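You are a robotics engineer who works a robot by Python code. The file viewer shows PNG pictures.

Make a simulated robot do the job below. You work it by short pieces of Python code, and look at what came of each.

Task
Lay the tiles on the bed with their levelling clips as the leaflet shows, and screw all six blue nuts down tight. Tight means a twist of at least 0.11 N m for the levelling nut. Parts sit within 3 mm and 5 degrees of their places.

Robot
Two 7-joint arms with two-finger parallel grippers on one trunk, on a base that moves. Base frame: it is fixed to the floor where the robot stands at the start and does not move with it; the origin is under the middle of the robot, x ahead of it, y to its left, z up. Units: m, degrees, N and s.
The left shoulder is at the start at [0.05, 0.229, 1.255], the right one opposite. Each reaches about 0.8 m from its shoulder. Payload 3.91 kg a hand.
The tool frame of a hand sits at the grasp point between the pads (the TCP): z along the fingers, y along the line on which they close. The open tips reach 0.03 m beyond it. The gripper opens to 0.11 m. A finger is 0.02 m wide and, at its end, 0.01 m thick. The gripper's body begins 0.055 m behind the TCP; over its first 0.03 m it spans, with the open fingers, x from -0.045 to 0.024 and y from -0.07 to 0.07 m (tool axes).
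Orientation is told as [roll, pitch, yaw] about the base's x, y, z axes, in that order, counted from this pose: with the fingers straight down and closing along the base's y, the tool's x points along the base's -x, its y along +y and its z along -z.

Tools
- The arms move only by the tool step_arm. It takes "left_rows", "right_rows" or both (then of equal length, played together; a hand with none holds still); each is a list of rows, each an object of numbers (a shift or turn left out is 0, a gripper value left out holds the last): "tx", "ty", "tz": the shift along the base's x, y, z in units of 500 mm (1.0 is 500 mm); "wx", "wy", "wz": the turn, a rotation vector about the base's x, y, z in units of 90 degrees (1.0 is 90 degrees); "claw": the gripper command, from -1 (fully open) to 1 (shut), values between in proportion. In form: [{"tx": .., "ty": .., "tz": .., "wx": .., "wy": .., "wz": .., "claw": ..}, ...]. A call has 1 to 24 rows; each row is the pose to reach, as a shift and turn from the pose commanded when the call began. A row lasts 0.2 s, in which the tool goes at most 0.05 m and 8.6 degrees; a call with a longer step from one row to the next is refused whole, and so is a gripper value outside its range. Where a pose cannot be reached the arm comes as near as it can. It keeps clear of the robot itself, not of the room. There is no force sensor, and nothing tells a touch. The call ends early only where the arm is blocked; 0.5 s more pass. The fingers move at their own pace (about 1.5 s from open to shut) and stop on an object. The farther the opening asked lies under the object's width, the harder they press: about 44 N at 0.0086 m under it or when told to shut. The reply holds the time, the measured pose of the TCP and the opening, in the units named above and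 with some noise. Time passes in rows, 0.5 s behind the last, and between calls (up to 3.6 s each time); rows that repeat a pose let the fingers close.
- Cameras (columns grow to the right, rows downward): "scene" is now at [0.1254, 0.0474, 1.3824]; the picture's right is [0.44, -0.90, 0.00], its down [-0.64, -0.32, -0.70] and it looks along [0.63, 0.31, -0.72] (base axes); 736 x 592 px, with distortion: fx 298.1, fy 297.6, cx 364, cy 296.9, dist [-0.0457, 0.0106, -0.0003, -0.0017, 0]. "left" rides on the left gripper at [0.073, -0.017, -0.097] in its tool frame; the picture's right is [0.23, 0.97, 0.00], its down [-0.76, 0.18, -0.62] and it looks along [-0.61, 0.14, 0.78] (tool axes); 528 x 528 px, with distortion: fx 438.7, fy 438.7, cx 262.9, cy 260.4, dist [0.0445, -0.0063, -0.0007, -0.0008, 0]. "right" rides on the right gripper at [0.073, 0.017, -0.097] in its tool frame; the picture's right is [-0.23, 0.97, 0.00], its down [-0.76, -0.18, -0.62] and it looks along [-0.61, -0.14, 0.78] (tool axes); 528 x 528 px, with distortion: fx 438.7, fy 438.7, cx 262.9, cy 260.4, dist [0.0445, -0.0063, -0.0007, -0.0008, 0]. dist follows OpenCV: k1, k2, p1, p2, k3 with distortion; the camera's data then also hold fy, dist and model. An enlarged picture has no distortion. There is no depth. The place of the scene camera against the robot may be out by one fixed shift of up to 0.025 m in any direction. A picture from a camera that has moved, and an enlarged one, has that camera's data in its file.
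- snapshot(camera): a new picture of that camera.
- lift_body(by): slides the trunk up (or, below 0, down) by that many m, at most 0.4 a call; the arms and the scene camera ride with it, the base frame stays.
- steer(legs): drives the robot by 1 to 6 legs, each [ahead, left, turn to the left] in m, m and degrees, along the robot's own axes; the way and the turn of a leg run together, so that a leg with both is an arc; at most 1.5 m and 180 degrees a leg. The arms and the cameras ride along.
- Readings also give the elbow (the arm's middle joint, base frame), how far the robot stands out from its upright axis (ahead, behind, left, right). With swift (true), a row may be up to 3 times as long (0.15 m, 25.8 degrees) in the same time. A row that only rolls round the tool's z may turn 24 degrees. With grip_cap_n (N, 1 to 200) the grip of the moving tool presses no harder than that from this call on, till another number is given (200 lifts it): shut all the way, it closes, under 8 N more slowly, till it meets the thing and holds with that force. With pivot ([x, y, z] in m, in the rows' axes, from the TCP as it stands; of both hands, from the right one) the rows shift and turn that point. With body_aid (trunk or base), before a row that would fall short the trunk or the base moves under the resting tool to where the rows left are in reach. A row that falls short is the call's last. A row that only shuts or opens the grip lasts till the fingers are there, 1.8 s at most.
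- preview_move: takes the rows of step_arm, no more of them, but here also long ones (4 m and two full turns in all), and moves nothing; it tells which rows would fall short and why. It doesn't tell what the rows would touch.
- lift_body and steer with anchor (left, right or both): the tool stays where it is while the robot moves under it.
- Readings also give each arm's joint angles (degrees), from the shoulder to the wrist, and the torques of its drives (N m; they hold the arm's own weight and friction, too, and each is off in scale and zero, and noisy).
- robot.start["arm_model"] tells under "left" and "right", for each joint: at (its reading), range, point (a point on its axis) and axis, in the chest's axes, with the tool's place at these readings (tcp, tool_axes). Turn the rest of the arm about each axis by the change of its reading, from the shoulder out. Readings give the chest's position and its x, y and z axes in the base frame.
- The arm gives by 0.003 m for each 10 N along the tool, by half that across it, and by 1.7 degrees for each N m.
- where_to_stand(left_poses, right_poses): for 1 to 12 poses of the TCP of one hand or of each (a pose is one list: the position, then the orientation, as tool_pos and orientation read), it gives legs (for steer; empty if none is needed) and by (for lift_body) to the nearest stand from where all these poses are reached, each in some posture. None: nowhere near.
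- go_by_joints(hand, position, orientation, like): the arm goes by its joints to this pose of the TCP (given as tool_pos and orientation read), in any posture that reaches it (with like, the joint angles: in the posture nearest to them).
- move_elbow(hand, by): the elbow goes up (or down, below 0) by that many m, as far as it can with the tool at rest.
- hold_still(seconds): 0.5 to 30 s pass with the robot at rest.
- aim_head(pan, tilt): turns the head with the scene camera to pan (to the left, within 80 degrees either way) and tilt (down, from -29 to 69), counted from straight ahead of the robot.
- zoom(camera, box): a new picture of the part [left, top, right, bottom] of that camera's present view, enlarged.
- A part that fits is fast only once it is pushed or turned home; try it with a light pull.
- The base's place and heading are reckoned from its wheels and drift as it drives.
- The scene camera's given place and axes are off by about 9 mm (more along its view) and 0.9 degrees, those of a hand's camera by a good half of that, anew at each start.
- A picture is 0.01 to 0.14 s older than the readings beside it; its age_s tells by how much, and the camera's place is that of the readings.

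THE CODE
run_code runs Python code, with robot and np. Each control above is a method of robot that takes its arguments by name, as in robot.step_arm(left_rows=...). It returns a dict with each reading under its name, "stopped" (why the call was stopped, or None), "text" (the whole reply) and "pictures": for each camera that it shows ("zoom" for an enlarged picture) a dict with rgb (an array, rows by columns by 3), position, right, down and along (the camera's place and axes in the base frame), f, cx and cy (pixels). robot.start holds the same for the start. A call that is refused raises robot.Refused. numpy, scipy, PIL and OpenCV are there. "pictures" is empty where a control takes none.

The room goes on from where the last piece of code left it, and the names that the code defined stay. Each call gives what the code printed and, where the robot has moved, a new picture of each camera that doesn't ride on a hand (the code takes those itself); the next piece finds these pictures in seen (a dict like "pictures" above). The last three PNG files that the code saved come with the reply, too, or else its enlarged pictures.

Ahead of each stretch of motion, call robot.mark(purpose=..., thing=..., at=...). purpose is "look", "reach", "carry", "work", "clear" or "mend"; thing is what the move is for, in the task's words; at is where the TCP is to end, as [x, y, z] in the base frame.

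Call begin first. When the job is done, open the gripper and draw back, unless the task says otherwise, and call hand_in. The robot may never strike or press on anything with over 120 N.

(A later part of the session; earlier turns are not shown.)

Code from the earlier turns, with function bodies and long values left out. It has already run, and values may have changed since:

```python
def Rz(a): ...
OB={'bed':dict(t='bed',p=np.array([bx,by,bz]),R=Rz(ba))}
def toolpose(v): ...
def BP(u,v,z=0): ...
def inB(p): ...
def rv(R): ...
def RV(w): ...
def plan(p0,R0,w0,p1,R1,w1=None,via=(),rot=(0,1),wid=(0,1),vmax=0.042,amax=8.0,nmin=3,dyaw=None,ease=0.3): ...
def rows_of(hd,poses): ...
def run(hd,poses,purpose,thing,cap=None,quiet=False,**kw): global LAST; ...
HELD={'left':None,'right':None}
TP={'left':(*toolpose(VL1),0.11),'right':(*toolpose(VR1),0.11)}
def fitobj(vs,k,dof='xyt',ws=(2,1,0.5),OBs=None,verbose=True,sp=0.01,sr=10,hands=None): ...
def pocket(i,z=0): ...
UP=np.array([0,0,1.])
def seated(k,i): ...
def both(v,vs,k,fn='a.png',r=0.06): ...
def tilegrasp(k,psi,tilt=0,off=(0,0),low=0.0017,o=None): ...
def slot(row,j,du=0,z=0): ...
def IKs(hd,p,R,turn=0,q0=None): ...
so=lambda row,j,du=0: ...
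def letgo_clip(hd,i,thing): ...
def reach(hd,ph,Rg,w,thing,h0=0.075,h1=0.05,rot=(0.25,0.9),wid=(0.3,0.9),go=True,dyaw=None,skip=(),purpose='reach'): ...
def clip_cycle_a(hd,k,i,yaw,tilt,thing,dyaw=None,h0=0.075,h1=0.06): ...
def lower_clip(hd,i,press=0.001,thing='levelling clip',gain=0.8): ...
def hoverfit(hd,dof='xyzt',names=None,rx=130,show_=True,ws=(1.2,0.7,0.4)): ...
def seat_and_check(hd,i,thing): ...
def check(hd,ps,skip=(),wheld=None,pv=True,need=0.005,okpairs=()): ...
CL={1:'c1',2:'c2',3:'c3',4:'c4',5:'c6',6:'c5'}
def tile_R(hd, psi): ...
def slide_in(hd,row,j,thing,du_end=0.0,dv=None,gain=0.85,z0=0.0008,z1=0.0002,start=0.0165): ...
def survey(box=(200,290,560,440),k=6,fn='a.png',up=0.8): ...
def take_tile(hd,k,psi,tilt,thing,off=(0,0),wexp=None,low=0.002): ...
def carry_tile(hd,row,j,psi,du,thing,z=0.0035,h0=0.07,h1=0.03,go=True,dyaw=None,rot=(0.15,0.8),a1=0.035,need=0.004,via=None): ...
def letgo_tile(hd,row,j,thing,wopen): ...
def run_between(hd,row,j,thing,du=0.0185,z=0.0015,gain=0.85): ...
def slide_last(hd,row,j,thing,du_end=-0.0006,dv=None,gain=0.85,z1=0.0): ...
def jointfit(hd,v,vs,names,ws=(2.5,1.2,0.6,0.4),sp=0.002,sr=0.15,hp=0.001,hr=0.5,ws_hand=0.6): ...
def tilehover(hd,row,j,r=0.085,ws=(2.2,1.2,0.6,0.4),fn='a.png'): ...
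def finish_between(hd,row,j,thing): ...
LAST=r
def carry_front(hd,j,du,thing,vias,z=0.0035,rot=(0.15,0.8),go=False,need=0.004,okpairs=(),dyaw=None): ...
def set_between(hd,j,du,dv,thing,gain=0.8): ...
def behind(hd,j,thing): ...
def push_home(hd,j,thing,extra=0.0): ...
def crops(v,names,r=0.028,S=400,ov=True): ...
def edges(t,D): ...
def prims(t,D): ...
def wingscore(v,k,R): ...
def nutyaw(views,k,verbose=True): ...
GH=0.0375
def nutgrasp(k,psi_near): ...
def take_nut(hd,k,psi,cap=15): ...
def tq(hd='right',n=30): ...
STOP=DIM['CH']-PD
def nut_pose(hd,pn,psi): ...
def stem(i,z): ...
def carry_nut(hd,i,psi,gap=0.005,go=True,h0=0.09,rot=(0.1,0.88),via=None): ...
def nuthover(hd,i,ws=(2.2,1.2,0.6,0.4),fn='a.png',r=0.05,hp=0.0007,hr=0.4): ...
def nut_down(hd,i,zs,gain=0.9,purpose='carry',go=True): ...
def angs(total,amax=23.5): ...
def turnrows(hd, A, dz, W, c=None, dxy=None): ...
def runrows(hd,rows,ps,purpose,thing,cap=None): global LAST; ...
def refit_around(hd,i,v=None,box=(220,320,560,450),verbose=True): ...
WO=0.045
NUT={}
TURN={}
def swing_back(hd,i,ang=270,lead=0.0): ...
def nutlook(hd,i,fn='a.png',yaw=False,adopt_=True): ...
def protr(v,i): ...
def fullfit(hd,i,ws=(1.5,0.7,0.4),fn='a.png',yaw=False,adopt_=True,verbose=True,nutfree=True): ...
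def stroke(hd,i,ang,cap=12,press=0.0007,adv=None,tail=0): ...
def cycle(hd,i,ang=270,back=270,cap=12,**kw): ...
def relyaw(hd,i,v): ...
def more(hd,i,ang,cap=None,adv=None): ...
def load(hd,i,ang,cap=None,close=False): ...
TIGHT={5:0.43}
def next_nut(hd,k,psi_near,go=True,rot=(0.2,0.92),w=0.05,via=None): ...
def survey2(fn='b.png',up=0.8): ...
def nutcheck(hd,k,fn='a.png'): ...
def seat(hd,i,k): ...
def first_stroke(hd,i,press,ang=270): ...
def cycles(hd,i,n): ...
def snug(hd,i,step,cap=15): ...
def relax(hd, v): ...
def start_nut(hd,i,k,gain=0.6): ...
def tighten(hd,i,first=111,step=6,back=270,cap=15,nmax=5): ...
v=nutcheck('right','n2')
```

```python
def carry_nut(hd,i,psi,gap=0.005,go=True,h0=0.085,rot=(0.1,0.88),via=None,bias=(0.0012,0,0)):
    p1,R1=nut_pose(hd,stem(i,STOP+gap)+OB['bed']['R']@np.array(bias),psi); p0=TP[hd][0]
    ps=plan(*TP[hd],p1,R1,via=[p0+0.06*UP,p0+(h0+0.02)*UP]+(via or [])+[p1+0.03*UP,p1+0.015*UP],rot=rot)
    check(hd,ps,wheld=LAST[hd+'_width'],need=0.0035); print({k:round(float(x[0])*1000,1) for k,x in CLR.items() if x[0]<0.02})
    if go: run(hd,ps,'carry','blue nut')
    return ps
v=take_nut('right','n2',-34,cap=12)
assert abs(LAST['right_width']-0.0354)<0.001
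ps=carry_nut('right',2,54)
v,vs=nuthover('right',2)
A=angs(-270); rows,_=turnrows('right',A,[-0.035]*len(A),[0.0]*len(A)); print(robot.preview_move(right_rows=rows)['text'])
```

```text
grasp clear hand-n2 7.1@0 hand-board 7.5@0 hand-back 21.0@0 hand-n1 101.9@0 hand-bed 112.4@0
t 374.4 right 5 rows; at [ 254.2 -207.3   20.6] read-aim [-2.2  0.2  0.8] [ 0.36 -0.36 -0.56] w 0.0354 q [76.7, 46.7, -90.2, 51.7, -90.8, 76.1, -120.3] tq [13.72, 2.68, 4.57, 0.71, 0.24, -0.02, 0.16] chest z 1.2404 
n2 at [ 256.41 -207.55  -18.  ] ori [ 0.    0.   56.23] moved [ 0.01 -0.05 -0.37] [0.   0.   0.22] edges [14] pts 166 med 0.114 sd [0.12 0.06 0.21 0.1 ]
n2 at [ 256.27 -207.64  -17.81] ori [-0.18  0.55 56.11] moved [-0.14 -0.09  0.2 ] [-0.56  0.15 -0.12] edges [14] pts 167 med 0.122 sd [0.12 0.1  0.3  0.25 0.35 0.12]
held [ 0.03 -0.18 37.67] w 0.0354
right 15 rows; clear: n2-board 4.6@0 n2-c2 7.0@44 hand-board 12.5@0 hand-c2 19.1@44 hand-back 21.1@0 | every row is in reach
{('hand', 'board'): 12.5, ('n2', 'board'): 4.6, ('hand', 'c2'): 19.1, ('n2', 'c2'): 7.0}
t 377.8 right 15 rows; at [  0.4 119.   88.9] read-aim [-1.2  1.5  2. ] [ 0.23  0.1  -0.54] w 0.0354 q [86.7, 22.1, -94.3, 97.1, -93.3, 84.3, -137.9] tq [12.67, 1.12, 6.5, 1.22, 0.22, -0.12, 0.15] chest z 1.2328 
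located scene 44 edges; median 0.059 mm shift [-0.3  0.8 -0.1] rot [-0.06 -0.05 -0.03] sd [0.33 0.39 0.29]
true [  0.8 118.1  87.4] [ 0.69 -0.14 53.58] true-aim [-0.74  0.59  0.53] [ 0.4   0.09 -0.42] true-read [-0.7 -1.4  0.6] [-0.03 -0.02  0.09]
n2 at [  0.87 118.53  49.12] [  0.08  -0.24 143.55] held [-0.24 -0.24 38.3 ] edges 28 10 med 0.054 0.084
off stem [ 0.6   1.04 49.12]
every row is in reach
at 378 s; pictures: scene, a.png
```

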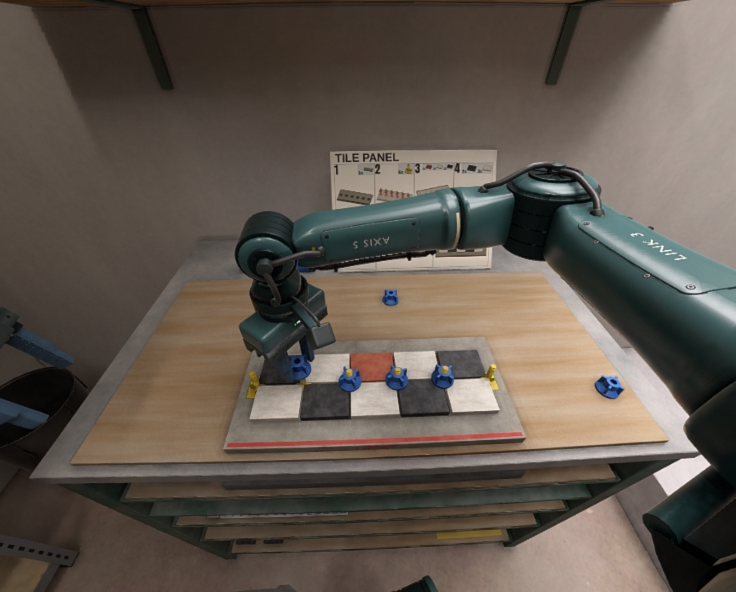

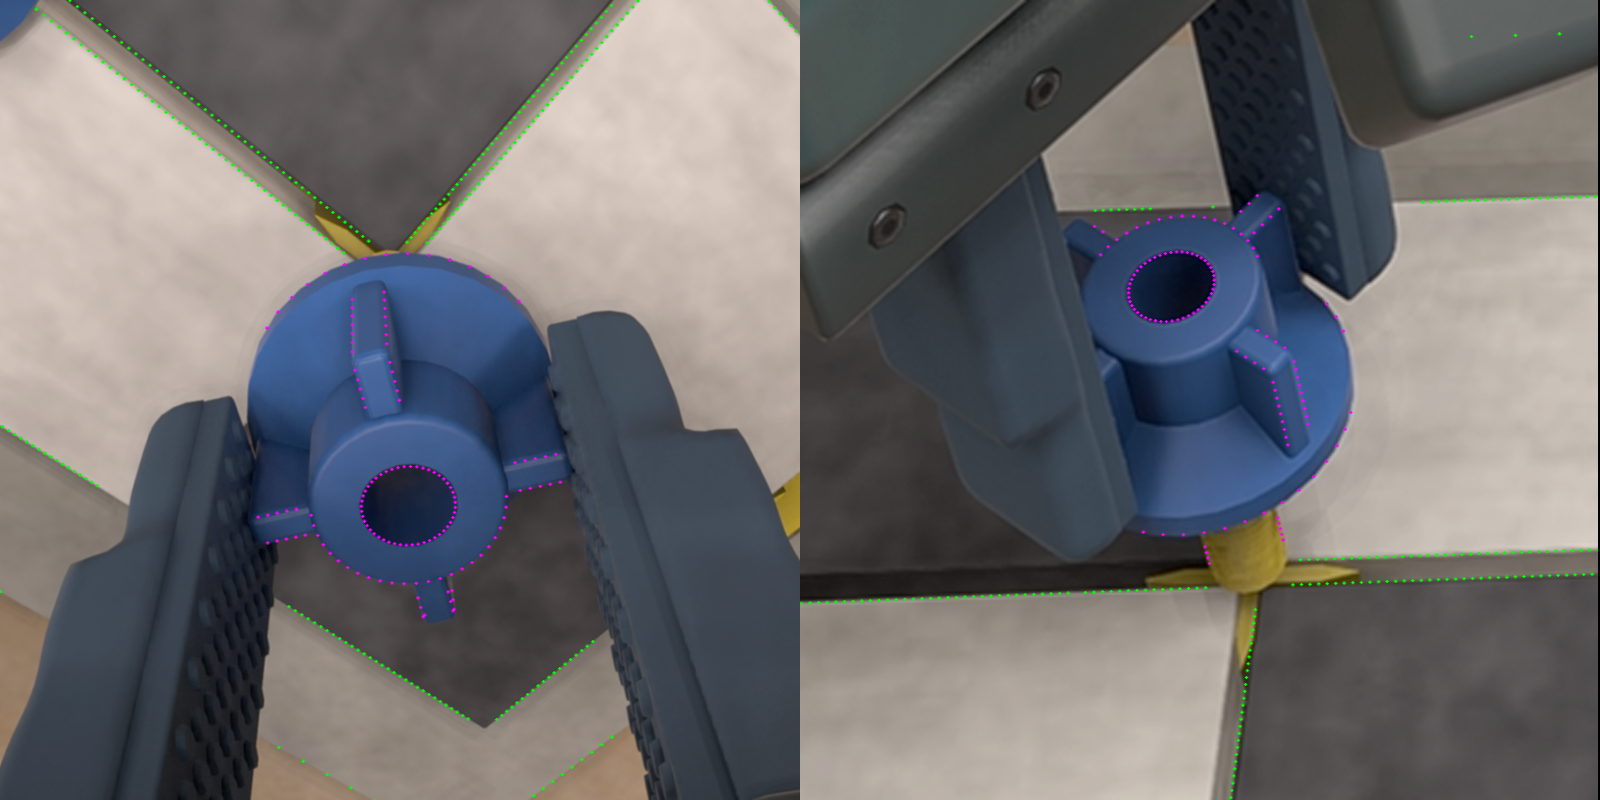

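```python
def turnrows(hd,A,dz,W,c=None,dxy=None,lev=None):
    p0,R0,_=TP[hd]; c=p0 if c is None else c; rows=[]; ps=[]
    for n,(a,z,w) in enumerate(zip(A,dz,W)):
        Q=Rz(np.radians(a)); p=c+Q@(p0-c)+z*UP+(0 if dxy is None else dxy[n]); d=(p-p0)/0.5; t=np.array([0,0,np.radians(a)])
        if lev is not None and a!=0:
            Q=Q@RV(lev*abs(a/A[-1])); u_=rv(Q); th=np.linalg.norm(u_); t=min([u_,u_*(th-2*np.pi)/th],key=lambda y:np.linalg.norm(y-t))
        t=t/(np.pi/2)
        rows.append(dict(tx=float(d[0]),ty=float(d[1]),tz=float(d[2]),wx=float(t[0]),wy=float(t[1]),wz=float(t[2]),claw=float(np.clip(1-w/0.055,-1,1)))); ps.append((p,Q@R0,w))
    return rows,ps
def swing_back(hd,i,ang=270):
    k=NUT[i]; HELD[hd]=None; OB[k]=dict(OB[k]); OB[k]['ontable']=False
    p0,R0,_=TP[hd]; tgt=OB[k]['p']+(GH+0.0004)*UP; s=stem(i,0); tgt[:2]=s[:2]; d=tgt-p0; A=list(angs(ang)); f=np.array(A)/ang
    lev=np.cross(R0[:,2],-UP); lev=0.8*lev if np.degrees(np.linalg.norm(lev))>0.4 else None
    L=[(0,0,WO,0*d)]+[(a,min(1,2*g)*d[2],WO,g*np.r_[d[:2],0]) for a,g in zip(A,f)]
    rows,ps=turnrows(hd,[l[0] for l in L],[l[1] for l in L],[l[2] for l in L],dxy=[l[3] for l in L],lev=lev)
    try: return runrows(hd,rows,ps,'reach','blue nut')
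    except robot.Refused as e:
        print('refused',e); rows,ps=turnrows(hd,[l[0] for l in L],[l[1] for l in L],[l[2] for l in L],dxy=[l[3] for l in L]); return runrows(hd,rows,ps,'reach','blue nut')
v,h=start_nut('right',2,'n2',gain=0.7)
```

```text
t 379.1 right 5 rows; at [ -0.  118.1  78. ] read-aim [-0.4  0.7  0.7] [ 0.17  0.13 -0.22] w 0.0354 q [85.7, 22.3, -95.0, 97.1, -94.2, 83.4, -137.9] tq [12.73, 0.5, 6.09, 1.01, 0.18, -0.1, 0.17] chest z 1.2328 
located scene 43 edges; median 0.056 mm shift [-0.5  0.8 -0.1] rot [-0.07 -0.06 -0.04] sd [0.32 0.39 0.29]
true [  0.5 116.4  77.5] [ 0.77 -0.13 53.55] true-aim [ 0.11 -0.96  0.16] [ 0.04  0.07 -0.03] true-read [ 0.  -0.8 -1. ] [-0.   -0.06  0.13]
n2 at [  0.48 116.87  39.05] [  0.35  -0.35 143.6 ] held [-0.23 -0.22 38.41] edges 28 10 med 0.056 0.092
off stem [ 0.22 -0.62 39.05]
t 380.4 right 5 rows; at [  0.4 118.8  57.2] read-aim [-0.1  2.   3.3] [-0.06 -0.04 -0.19] w 0.0354 q [83.7, 21.7, -96.3, 95.9, -96.3, 81.5, -138.2] tq [11.06, 0.52, 4.73, 1.16, 0.08, -0.22, 0.19] chest z 1.2329 
  tiles d3(0.8,0.3,-0.1°) w2(0.6,0.3,0.1°) w1(-0.2,-0.1,0.5°) d1(0.1,0.4,0.4°) | med 0.15 hand-aim [ 0.42  0.59 -0.34] ori [ 0.7  -0.21 53.54]
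  nut off pocket [0.72 0.32] z 17.59 yaw 53.7 (expected 53.6) in hand [-0.04 -0.18 37.98] rel yaw 0.1
  stem stands out 2.0 mm (side 0.1, score 39.9) -> gap to tiles 6.94
  press 1.7 mm
t 383.4 right 13 rows; read-aim [0.3 2.  1.9] [ 0.06 -0.42 -0.08] w 0.0354 q [71.1, 20.9, -81.2, 95.7, -107.2, 93.8, 129.7] tq [11.21, 0.94, 5.24, 2.27, 0.16, 0.13, 0.17] 
  tiles d3(0.5,0.4,-0.2°) w2(0.6,0.3,0.2°) w1(-0.4,0.3,0.8°) d1(0.2,0.9,0.4°) | med 0.12 hand-aim [1.09 0.27 0.76] ori [  0.3   -0.05 143.94]
  nut off pocket [0.45 0.4 ] z 16.22 yaw 54.1 (expected 53.7) in hand [-0.12 -0.11 38.09] rel yaw 0.1
  stem stands out 3.2 mm (side 0.0, score 38.4) -> gap to tiles 5.74
  turned 270
at 383 s; pictures: scene, c.png, a.png, b.png
```

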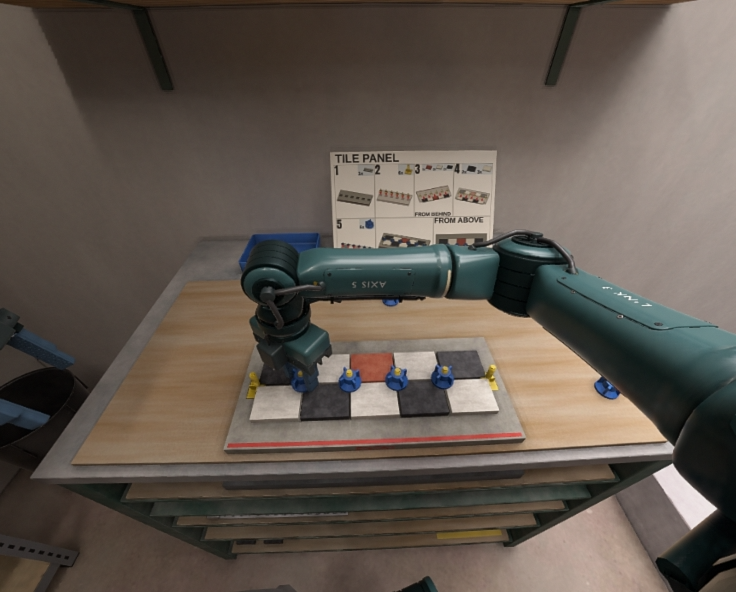

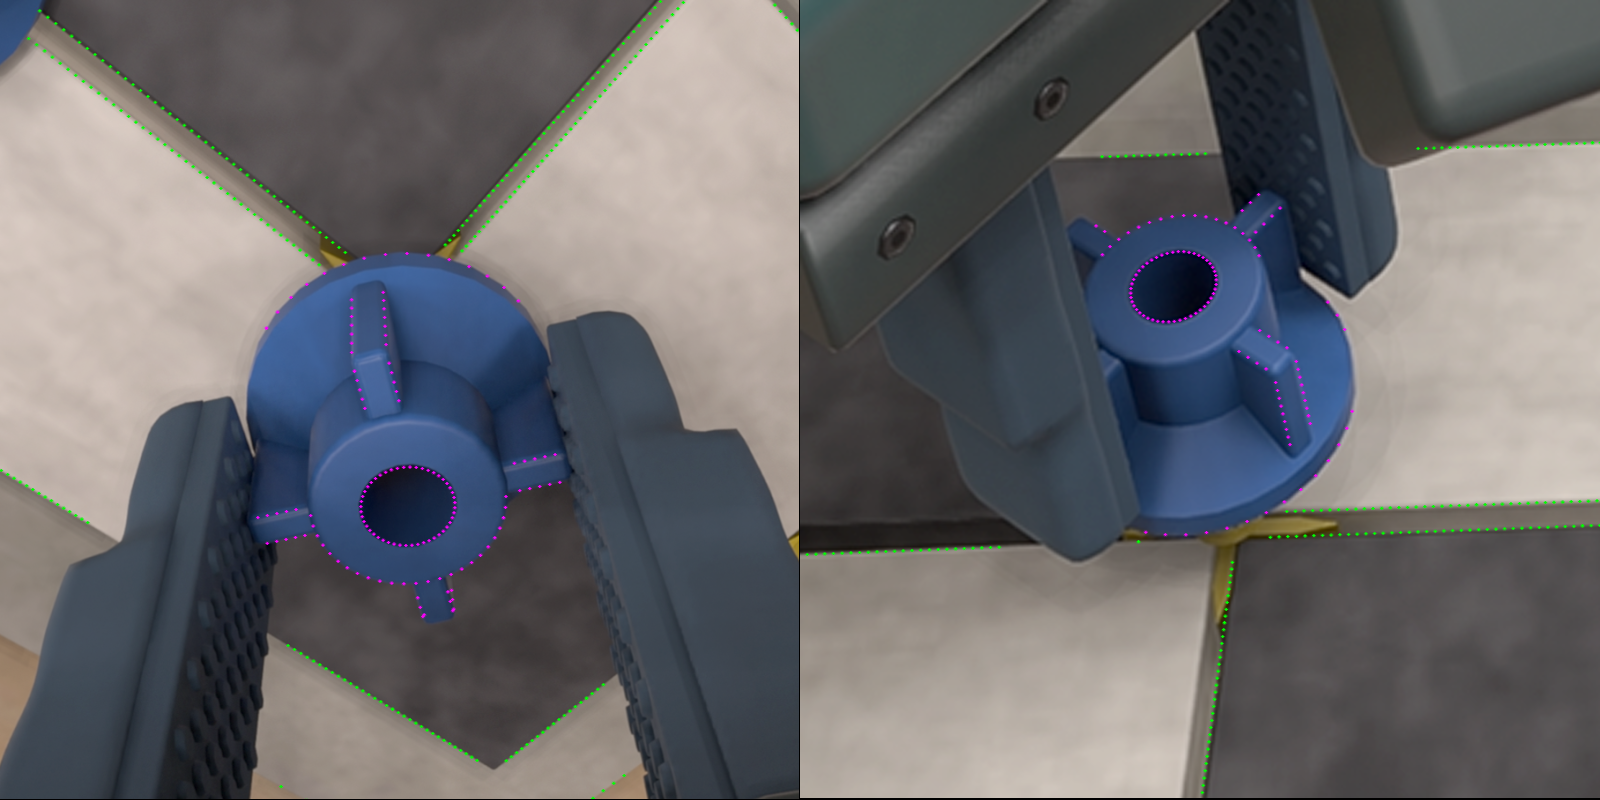

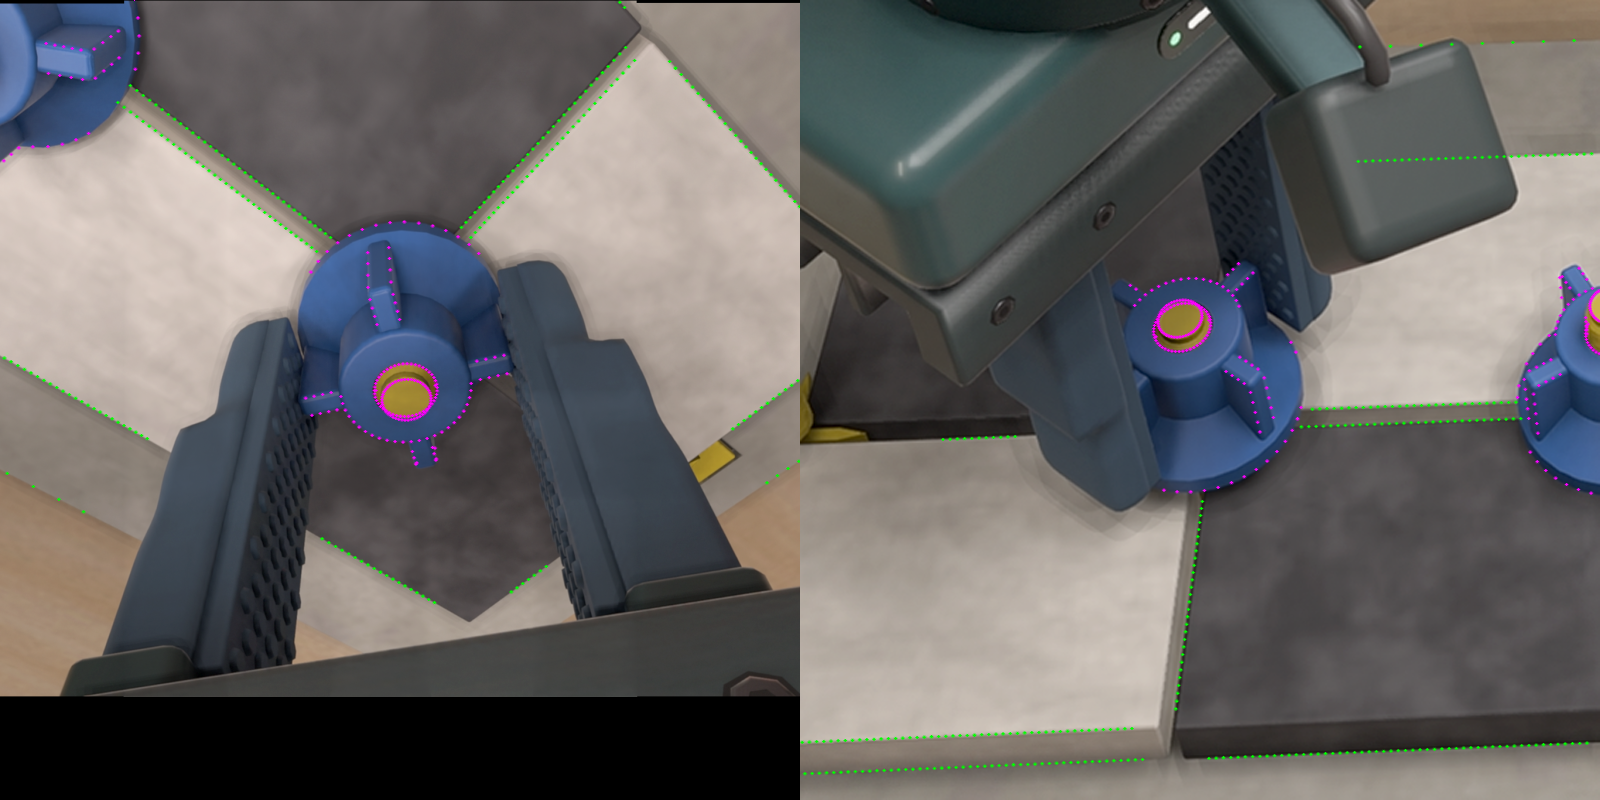

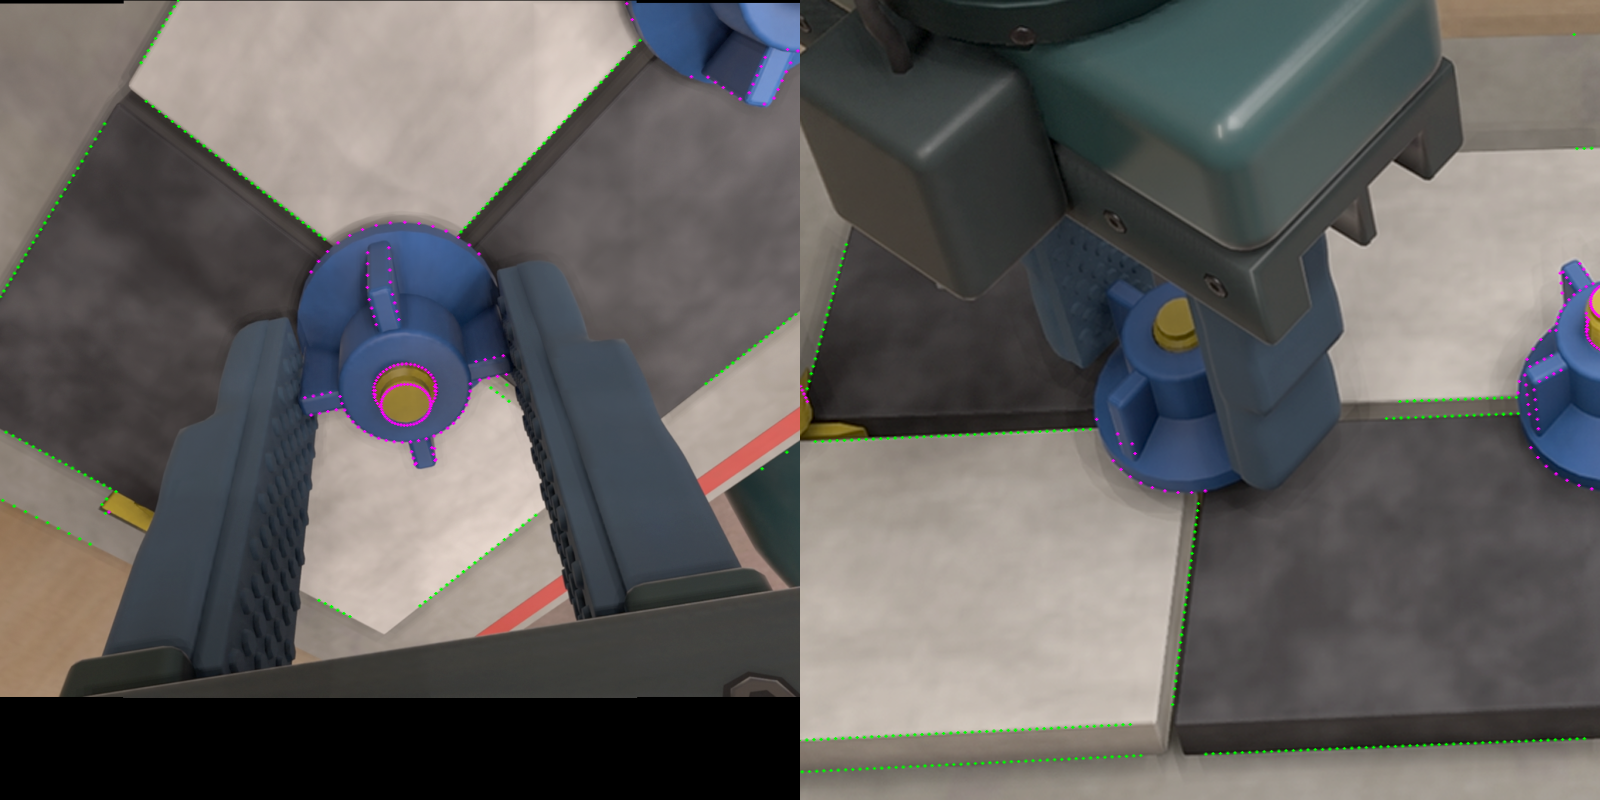

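```python
v,h=cycles('right',2,4)
if h is not None: v=tighten('right',2)
```

```text
t 386.8 right 14 rows; read-aim [0.2 1.2 0.1] [-0.1   0.27  0.22] w 0.0455 q [83.0, 21.3, -96.0, 95.6, -97.1, 82.1, -138.5] tq [12.49, 0.99, 6.31, 1.57, 0.22, -0.1, 0.2] 
  tiles d3(0.8,0.5,-0.2°) w2(0.6,0.4,0.2°) w1(-0.3,0.3,0.8°) d1(0.1,0.3,0.4°) | med 0.15 hand-aim [ 0.11  0.29 -0.35] ori [ 0.22  0.09 53.99]
  nut off pocket [0.32 0.38] z 16.78 yaw 53.9 (expected 54.1) in hand [ 0.33 -0.13 36.99] rel yaw -0.1
t 390.9 right 14 rows; read-aim [-1.   0.9  2.7] [ 0.07 -0.44 -0.33] w 0.0353 q [71.7, 21.1, -82.2, 96.3, -107.2, 93.0, 130.3] tq [11.23, -0.35, 5.43, 2.9, 0.6, 0.11, 0.2] 
  tiles d3(0.5,0.4,-0.2°) w2(0.6,0.3,0.3°) w1(-0.4,0.3,0.9°) d1(0.2,0.9,0.4°) | med 0.12 hand-aim [ 0.92 -0.04  0.51] ori [ -0.15   0.27 143.89]
  nut off pocket [-0.15  0.09] z 15.26 yaw 53.8 (expected 53.9) in hand [ 0.1   0.01 37.19] rel yaw -0.1
  stem stands out 4.4 mm (side -0.1, score 36.9) -> gap to tiles 4.54
  turned 540
t 394.3 right 14 rows; read-aim [-1.3  0.8  0.9] [ 0.04  0.07 -0.23] w 0.0456 q [83.2, 21.5, -96.2, 95.9, -97.0, 82.0, -138.1] tq [13.41, 0.14, 5.89, 1.03, 0.29, -0.06, 0.17] 
  tiles d3(0.7,0.5,-0.2°) w2(0.6,0.5,0.2°) w1(-0.3,0.2,0.9°) d1(0.1,0.3,0.5°) | med 0.13 hand-aim [-0.11 -0.18 -0.11] ori [ 0.24  0.01 53.73]
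  nut off pocket [-0.23  0.4 ] z 15.61 yaw 54.4 (expected 53.8) in hand [-0.42  0.1  37.45] rel yaw 0.7
t 398.3 right 14 rows; read-aim [-0.9  1.8  0.3] [-0.1  -0.54 -0.37] w 0.0353 q [72.0, 21.1, -82.4, 96.1, -107.0, 92.9, 130.6] tq [11.06, -0.17, 5.23, 2.07, 0.29, 0.0, 0.2] 
  tiles d3(0.5,0.4,-0.2°) w2(0.6,0.3,0.3°) w1(-0.5,0.4,0.7°) d1(0.2,1.0,0.4°) | med 0.12 hand-aim [0.9  0.55 0.5 ] ori [ -0.07   0.32 143.55]
  nut off pocket [-0.25  0.5 ] z 14.02 yaw 53.8 (expected 54.4) in hand [-0.47  0.   37.71] rel yaw 0.3
  stem stands out 5.5 mm (side 0.0, score 35.1) -> gap to tiles 3.44
  turned 810
t 401.8 right 14 rows; read-aim [-0.7  1.3  0.6] [-0.3  -0.08 -0.17] w 0.0456 q [83.3, 21.3, -96.5, 95.8, -97.0, 82.0, -137.9] tq [13.0, 0.71, 5.99, 1.47, 0.27, -0.05, 0.19] 
  tiles d3(0.7,0.4,-0.2°) w2(0.6,0.4,0.2°) w1(-0.4,0.2,0.7°) d1(0.1,0.2,0.5°) | med 0.13 hand-aim [ 0.13 -0.27 -0.35] ori [-0.06  0.12 53.77]
  nut off pocket [-0.23  0.57] z 14.44 yaw 54.0 (expected 53.8) in hand [-0.3   0.32 37.11] rel yaw 0.3
t 405.7 right 14 rows; read-aim [-0.1  2.4  1.6] [-0.29 -0.13 -0.21] w 0.0355 q [72.0, 21.0, -82.5, 95.9, -106.7, 92.8, 130.2] tq [11.88, -0.09, 6.08, 2.38, 0.5, -0.11, 0.15] 
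  tiles d3(0.5,0.5,-0.3°) w2(0.6,0.3,0.2°) w1(-0.6,0.5,0.7°) d1(0.2,1.1,0.4°) | med 0.12 hand-aim [1.08 0.61 0.66] ori [  0.08   0.23 143.86]
  nut off pocket [-0.38  0.8 ] z 13.03 yaw 53.8 (expected 54.0) in hand [-0.54 -0.05 37.36] rel yaw -0.1
  stem stands out 6.6 mm (side 0.1, score 34.5) -> gap to tiles 2.34
  turned 1080
t 409.1 right 14 rows; read-aim [-0.3  1.2  1.9] [-0.07  0.37 -0.01] w 0.0455 q [83.3, 21.0, -96.3, 95.5, -96.7, 82.2, -138.2] tq [13.47, 0.28, 5.99, 1.05, 0.27, -0.05, 0.16] 
  tiles d3(0.7,0.5,-0.3°) w2(0.6,0.3,0.2°) w1(-0.5,0.3,0.7°) d1(0.1,0.2,0.5°) | med 0.14 hand-aim [-0.42  0.63  0.84] ori [ 0.11  0.25 53.89]
  nut off pocket [-0.49  0.84] z 13.32 yaw 54.1 (expected 53.8) in hand [ 0.13 -0.66 38.45] rel yaw 0.2
t 412.9 right 14 rows; read-aim [0.8 0.4 1.1] [ 0.08 -0.24 -0.43] w 0.0354 q [72.0, 21.1, -82.5, 96.1, -106.9, 92.8, 130.4] tq [10.98, 0.05, 5.26, 1.87, 0.24, 0.13, 0.21] 
  tiles d3(0.5,0.5,-0.3°) w2(0.6,0.2,0.2°) w1(-0.6,0.5,0.6°) d1(0.2,0.1,0.6°) | med 0.12 hand-aim [ 1.43 -0.2   0.84] ori [ -0.08   0.23 143.85]
  nut off pocket [ 0.14 -0.03] z 11.87 yaw 54.3 (expected 54.1) in hand [ 0.28 -0.   38.91] rel yaw 0.4
  stem stands out 7.6 mm (side -0.1, score 32.9) -> gap to tiles 1.34
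  turned 1350
t 416.3 right 14 rows; read-aim [0.2 1.1 0.3] [-0.02 -0.12  0.07] w 0.0446 q [83.3, 21.4, -96.7, 95.9, -97.1, 81.7, -138.2] tq [13.36, 0.63, 5.91, 1.38, 0.28, -0.07, 0.17] 
  tiles d3(0.6,0.5,-0.4°) w2(0.6,0.4,0.2°) w1(-0.6,0.3,0.7°) d1(0.1,0.1,0.5°) | med 0.15 hand-aim [ 0.   -0.51 -0.68] ori [-0.06 -0.01 53.97]
  nut off pocket [0.13 0.23] z 12.09 yaw 54.3 (expected 54.3) in hand [-0.61  0.5  37.  ] rel yaw 0.3
t 418.7 right 7 rows; read-aim [0.1 1.  0.6] [ 0.21  0.07 -0.11] w 0.0354 q [79.4, 21.6, -92.3, 95.7, -100.4, 84.7, -27.8] tq [11.55, 1.03, 5.86, 1.47, 0.23, -0.23, 0.45] 
n2 yaw 34.3 score 25.9 median 8.2
  tiles d3(0.9,0.5,-0.4°) w2(0.5,0.2,0.2°) w1(-0.5,0.5,0.6°) d1(0.0,1.0,0.5°) | med 0.14 hand-aim [0.59 0.73 0.94] ori [  0.17   0.17 -56.93]
  nut off pocket [0.31 0.64] z 12.20 yaw 34.6 (expected 33.3) in hand [-0.91 -0.06 36.96] rel yaw 1.6
  stem stands out 8.0 mm (side 0.1, score 39.9) -> gap to tiles 0.94
  turned 1461 slip 1.2 j7 0.45
at 419 s; pictures: scene, a.png
```

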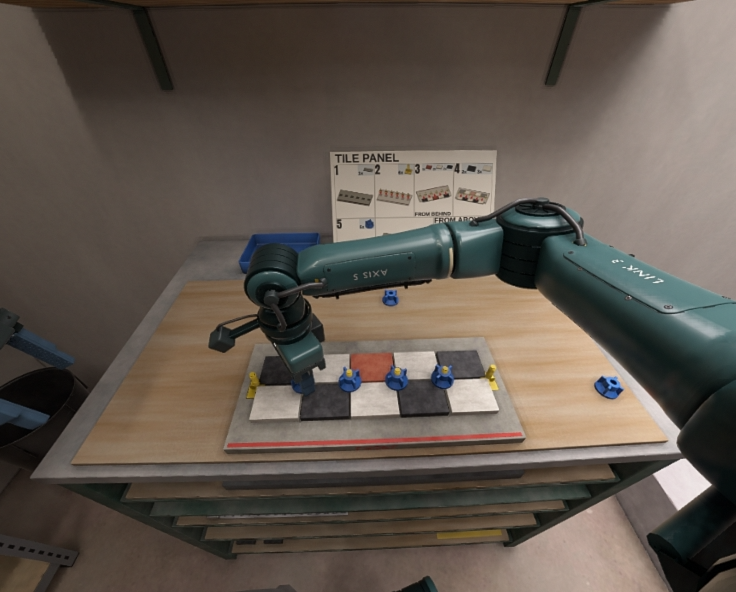

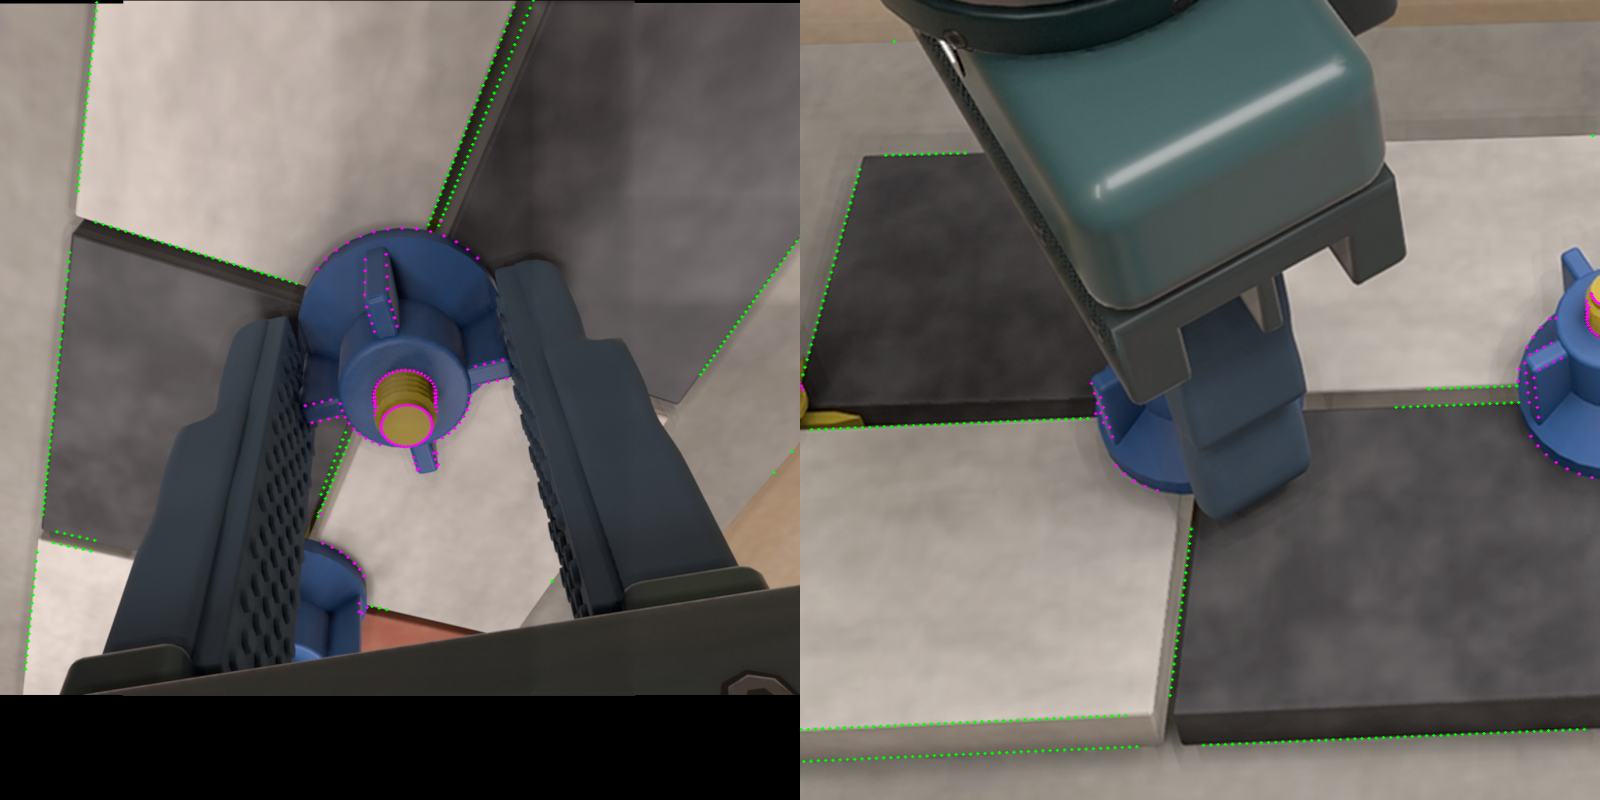

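```python
relax('right',v)
ps=next_nut('right','n1',-49)
v=nutcheck('right','n1'); vs=survey2()
```

```text
psi -49.4 hand-n1 7.1@0 hand-board 7.5@0 hand-back 36.5@0 hand-bed 98.4@0
right 11 rows; clear: hand-n2 7.1@0 hand-d3 11.9@0 hand-d1 12.0@0 hand-w1 13.5@0 hand-w2 14.3@0 | every row is in reach
{('hand', 'd1'): 12.0, ('hand', 'w1'): 13.5, ('hand', 'd3'): 11.9, ('hand', 'w2'): 14.3, ('hand', 'c2'): 18.0, ('hand', 'n2'): 7.1}
t 421.8 right 11 rows; at [233.5 -52.1  54.1] read-aim [-1.   0.6 -0.7] [ 0.23  0.19 -0.37] w 0.0503 q [80.6, 33.4, -87.9, 56.5, -94.6, 83.1, -86.7] tq [15.38, 1.43, 5.1, 1.43, 0.23, -0.07, 0.24] chest z 1.2354 
located right 18 edges; median 0.122 mm shift [ 0.6 -0.4 -0.9] rot [-0.07  0.18 -0.17] sd [0.41 0.43 0.27]
true [234.5 -53.4  53.9] [ -0.15   0.12 -49.54] true-aim [-0.02 -0.67 -1.  ] [-0.    0.19 -0.17] true-read [ 1.3 -1.5 -1.3] [-0.27  0.09  0.29]
nut edges 18 med 0.123 wings 27.8
located scene 9 edges; median 0.049 mm shift [-0.2  0.2  0.1] rot [-0.03 -0.04  0.  ] sd [0.5  0.88 0.31]
d3(1, 1)(0.9,0.5,-0.4°) d2(1, 5)(0.4,-1.2,-0.4°) r(1, 3)(0.7,0.5,0.3°) w2(1, 2)(0.6,0.2,0.1°) w4(1, 4)(0.9,0.1,0.1°) w3(-1, 3)(0.2,0.3,0.5°) w5(-1, 5)(-0.3,-1.1,0.0°) d4(-1, 4)(0.5,-0.6,-0.1°) w1(-1, 1)(-0.5,0.4,0.6°) d1(-1, 2)(0.2,1.2,0.4°) 
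P1 [0.23 0.26] P2 nut [ 0.18  0.45 12.36] 34.4 P3 nut [ 0.61  0.47 11.65] 29.6 P4 nut [ 0.03  0.46 12.64] 24.6 P5 nut [-0.44  0.55 12.68] 36.9 P6 [-0.38 -0.75]
at 422 s; pictures: scene, a.png, b.png
```

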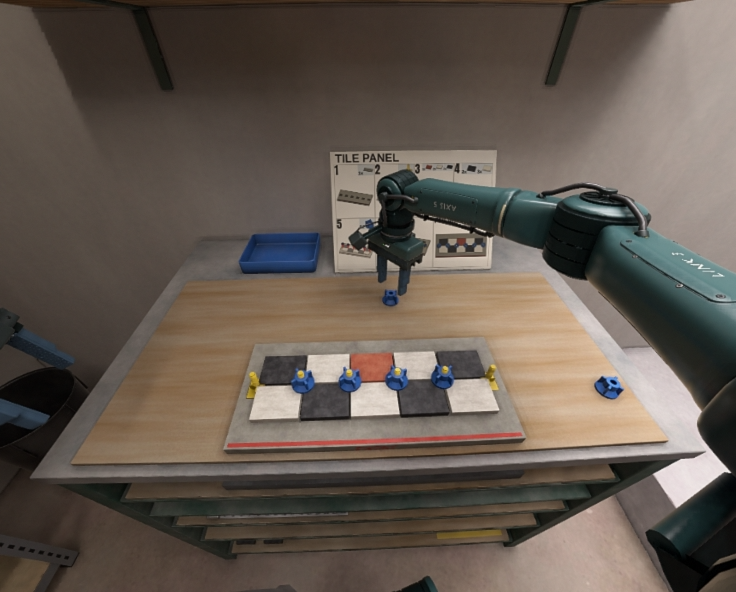

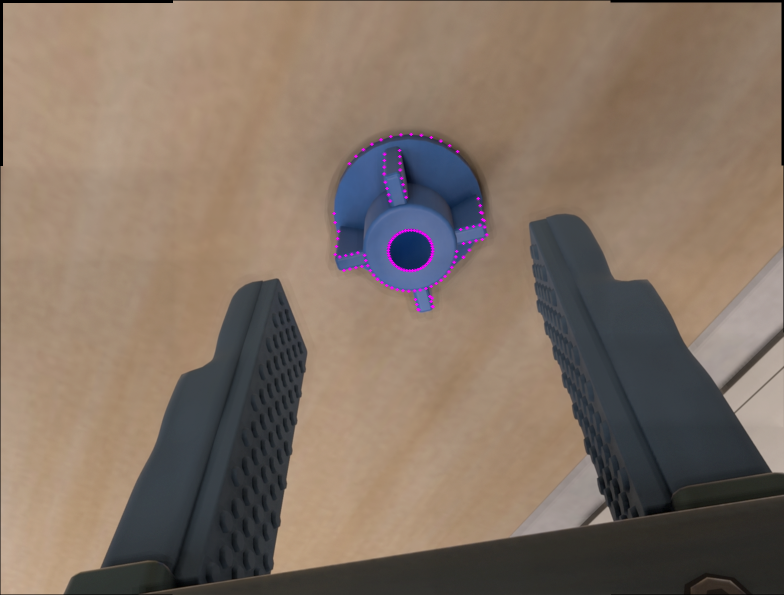

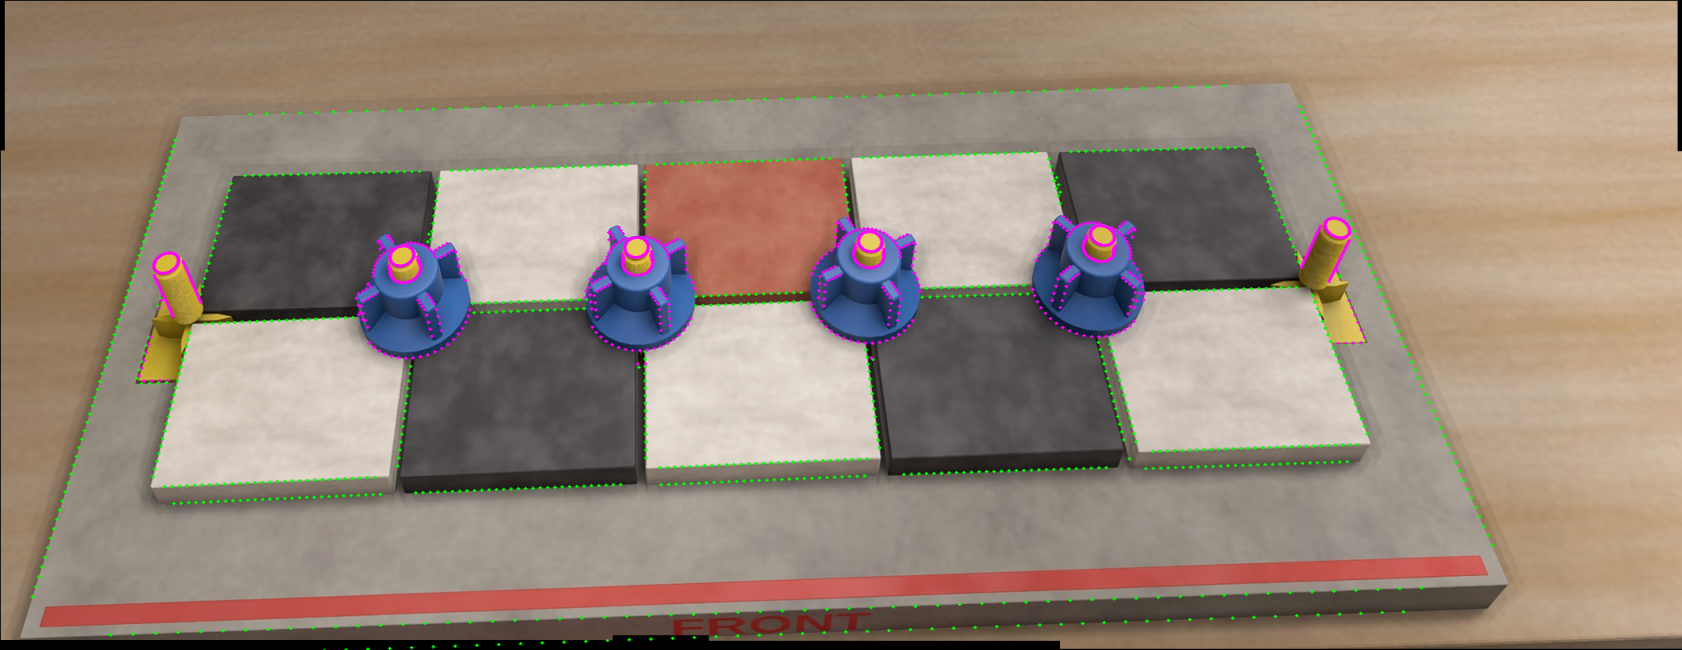

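```python
for j,k in NUT.items():   # one view can't tell height from distance: hold the tight nuts at their seat height
    OB[k]=dict(OB[k]); OB[k]['p']=OB[k]['p'].copy(); OB[k]['p'][2]=BP(0,0,0.0119)[2]; fitobj([vs],k,dof='xyt',ws=(0.8,0.4),sp=0.001,sr=2,verbose=False)
    OB[CL[j]]=dict(OB[CL[j]]); OB[CL[j]]['p']=np.r_[OB[k]['p'][:2],OB[CL[j]]['p'][2]]; print(j,np.round((inB(OB[k]['p'])-inB(pocket(j,0)))*1000,2))
v=take_nut('right','n1',-49,cap=12)
assert abs(LAST['right_width']-0.0354)<0.001
ps=carry_nut('right',1,52,bias=(0.0006,-0.0003,0),go=False)
sv=TP['right']; rows=rows_of('right',ps); p1,R1,_=ps[-1]
for a in (-90,-180,-270):
    pass
print(robot.preview_move(right_rows=rows[::2]+rows_of('right',[(p1-0.035*UP,Rz(np.radians(a))@R1,0.0) for a in(0,-45,-90,-135,-180,-225,-270)]))['text'])
run('right',ps,'carry','blue nut')
v,vs=nuthover('right',1)
A=angs(-270); rows,_=turnrows('right',A,[-0.035]*len(A),[0.0]*len(A)); print(robot.preview_move(right_rows=rows)['text'])
```

```text
5 [ 0.06  0.3  11.9 ]
4 [ 0.51  0.36 11.9 ]
3 [ 0.44  0.46 11.9 ]
2 [ 0.48  0.55 11.9 ]
grasp clear hand-n1 7.1@0 hand-board 7.5@0 hand-back 36.5@0 hand-bed 98.4@0
t 424.3 right 5 rows; at [233.1 -51.4  21.3] read-aim [-1.5  1.4  1.5] [ 0.15  0.13 -0.47] w 0.0354 q [77.6, 31.9, -88.4, 53.8, -95.4, 79.7, -87.7] tq [15.55, 1.49, 4.86, 1.14, 0.23, -0.04, 0.18] chest z 1.2353 
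n1 at [234.58 -52.87 -19.06] ori [ 0.    0.   40.94] moved [ 0.04 -0.13 -1.43] [0.   0.   0.32] edges [14] pts 167 med 0.113 sd [0.1  0.09 0.21 0.1 ]
n1 at [234.6  -52.84 -18.86] ori [-0.42 -0.06 40.97] moved [0.02 0.03 0.21] [-0.28 -0.32  0.02] edges [14] pts 168 med 0.112 sd [0.11 0.11 0.3  0.27 0.32 0.12]
held [-0.11 -0.02 38.72] w 0.0354
right 16 rows; clear: n1-board 3.8@0 n1-c1 7.0@47 hand-board 12.7@0 hand-c1 19.9@47 hand-back 36.6@0 | every row is in reach
{('hand', 'board'): 12.7, ('n1', 'board'): 3.8, ('hand', 'c1'): 19.9, ('n1', 'c1'): 7.0}
every row is in reach
t 427.9 right 16 rows; at [  0.5 197.9  90.5] read-aim [-0.3  2.2  2.6] [-0.08  0.24 -0.44] w 0.0352 q [84.6, 7.0, -91.3, 79.5, -94.6, 87.5, -138.6] tq [13.57, 0.1, 5.94, 1.04, 0.15, -0.11, 0.21] chest z 1.2342 
located scene 34 edges; median 0.047 mm shift [-0.3  0.6  0. ] rot [-0.06 -0.04 -0.02] sd [0.37 0.51 0.4 ]
true [  0.5 196.5  89.8] [-0.06  0.57 51.66] true-aim [-0.38  0.85  1.84] [-0.23  0.16 -0.34] true-read [ 1.  -0.9  0.2] [-0.14 -0.09  0.07]
n1 at [  0.35 196.29  50.87] [  0.37  -0.04 142.01] held [-0.14 -0.02 38.9 ] edges 28 10 med 0.055 0.111
off stem [ 0.13  0.42 50.87]
every row is in reach
at 428 s; pictures: scene, a.png
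```

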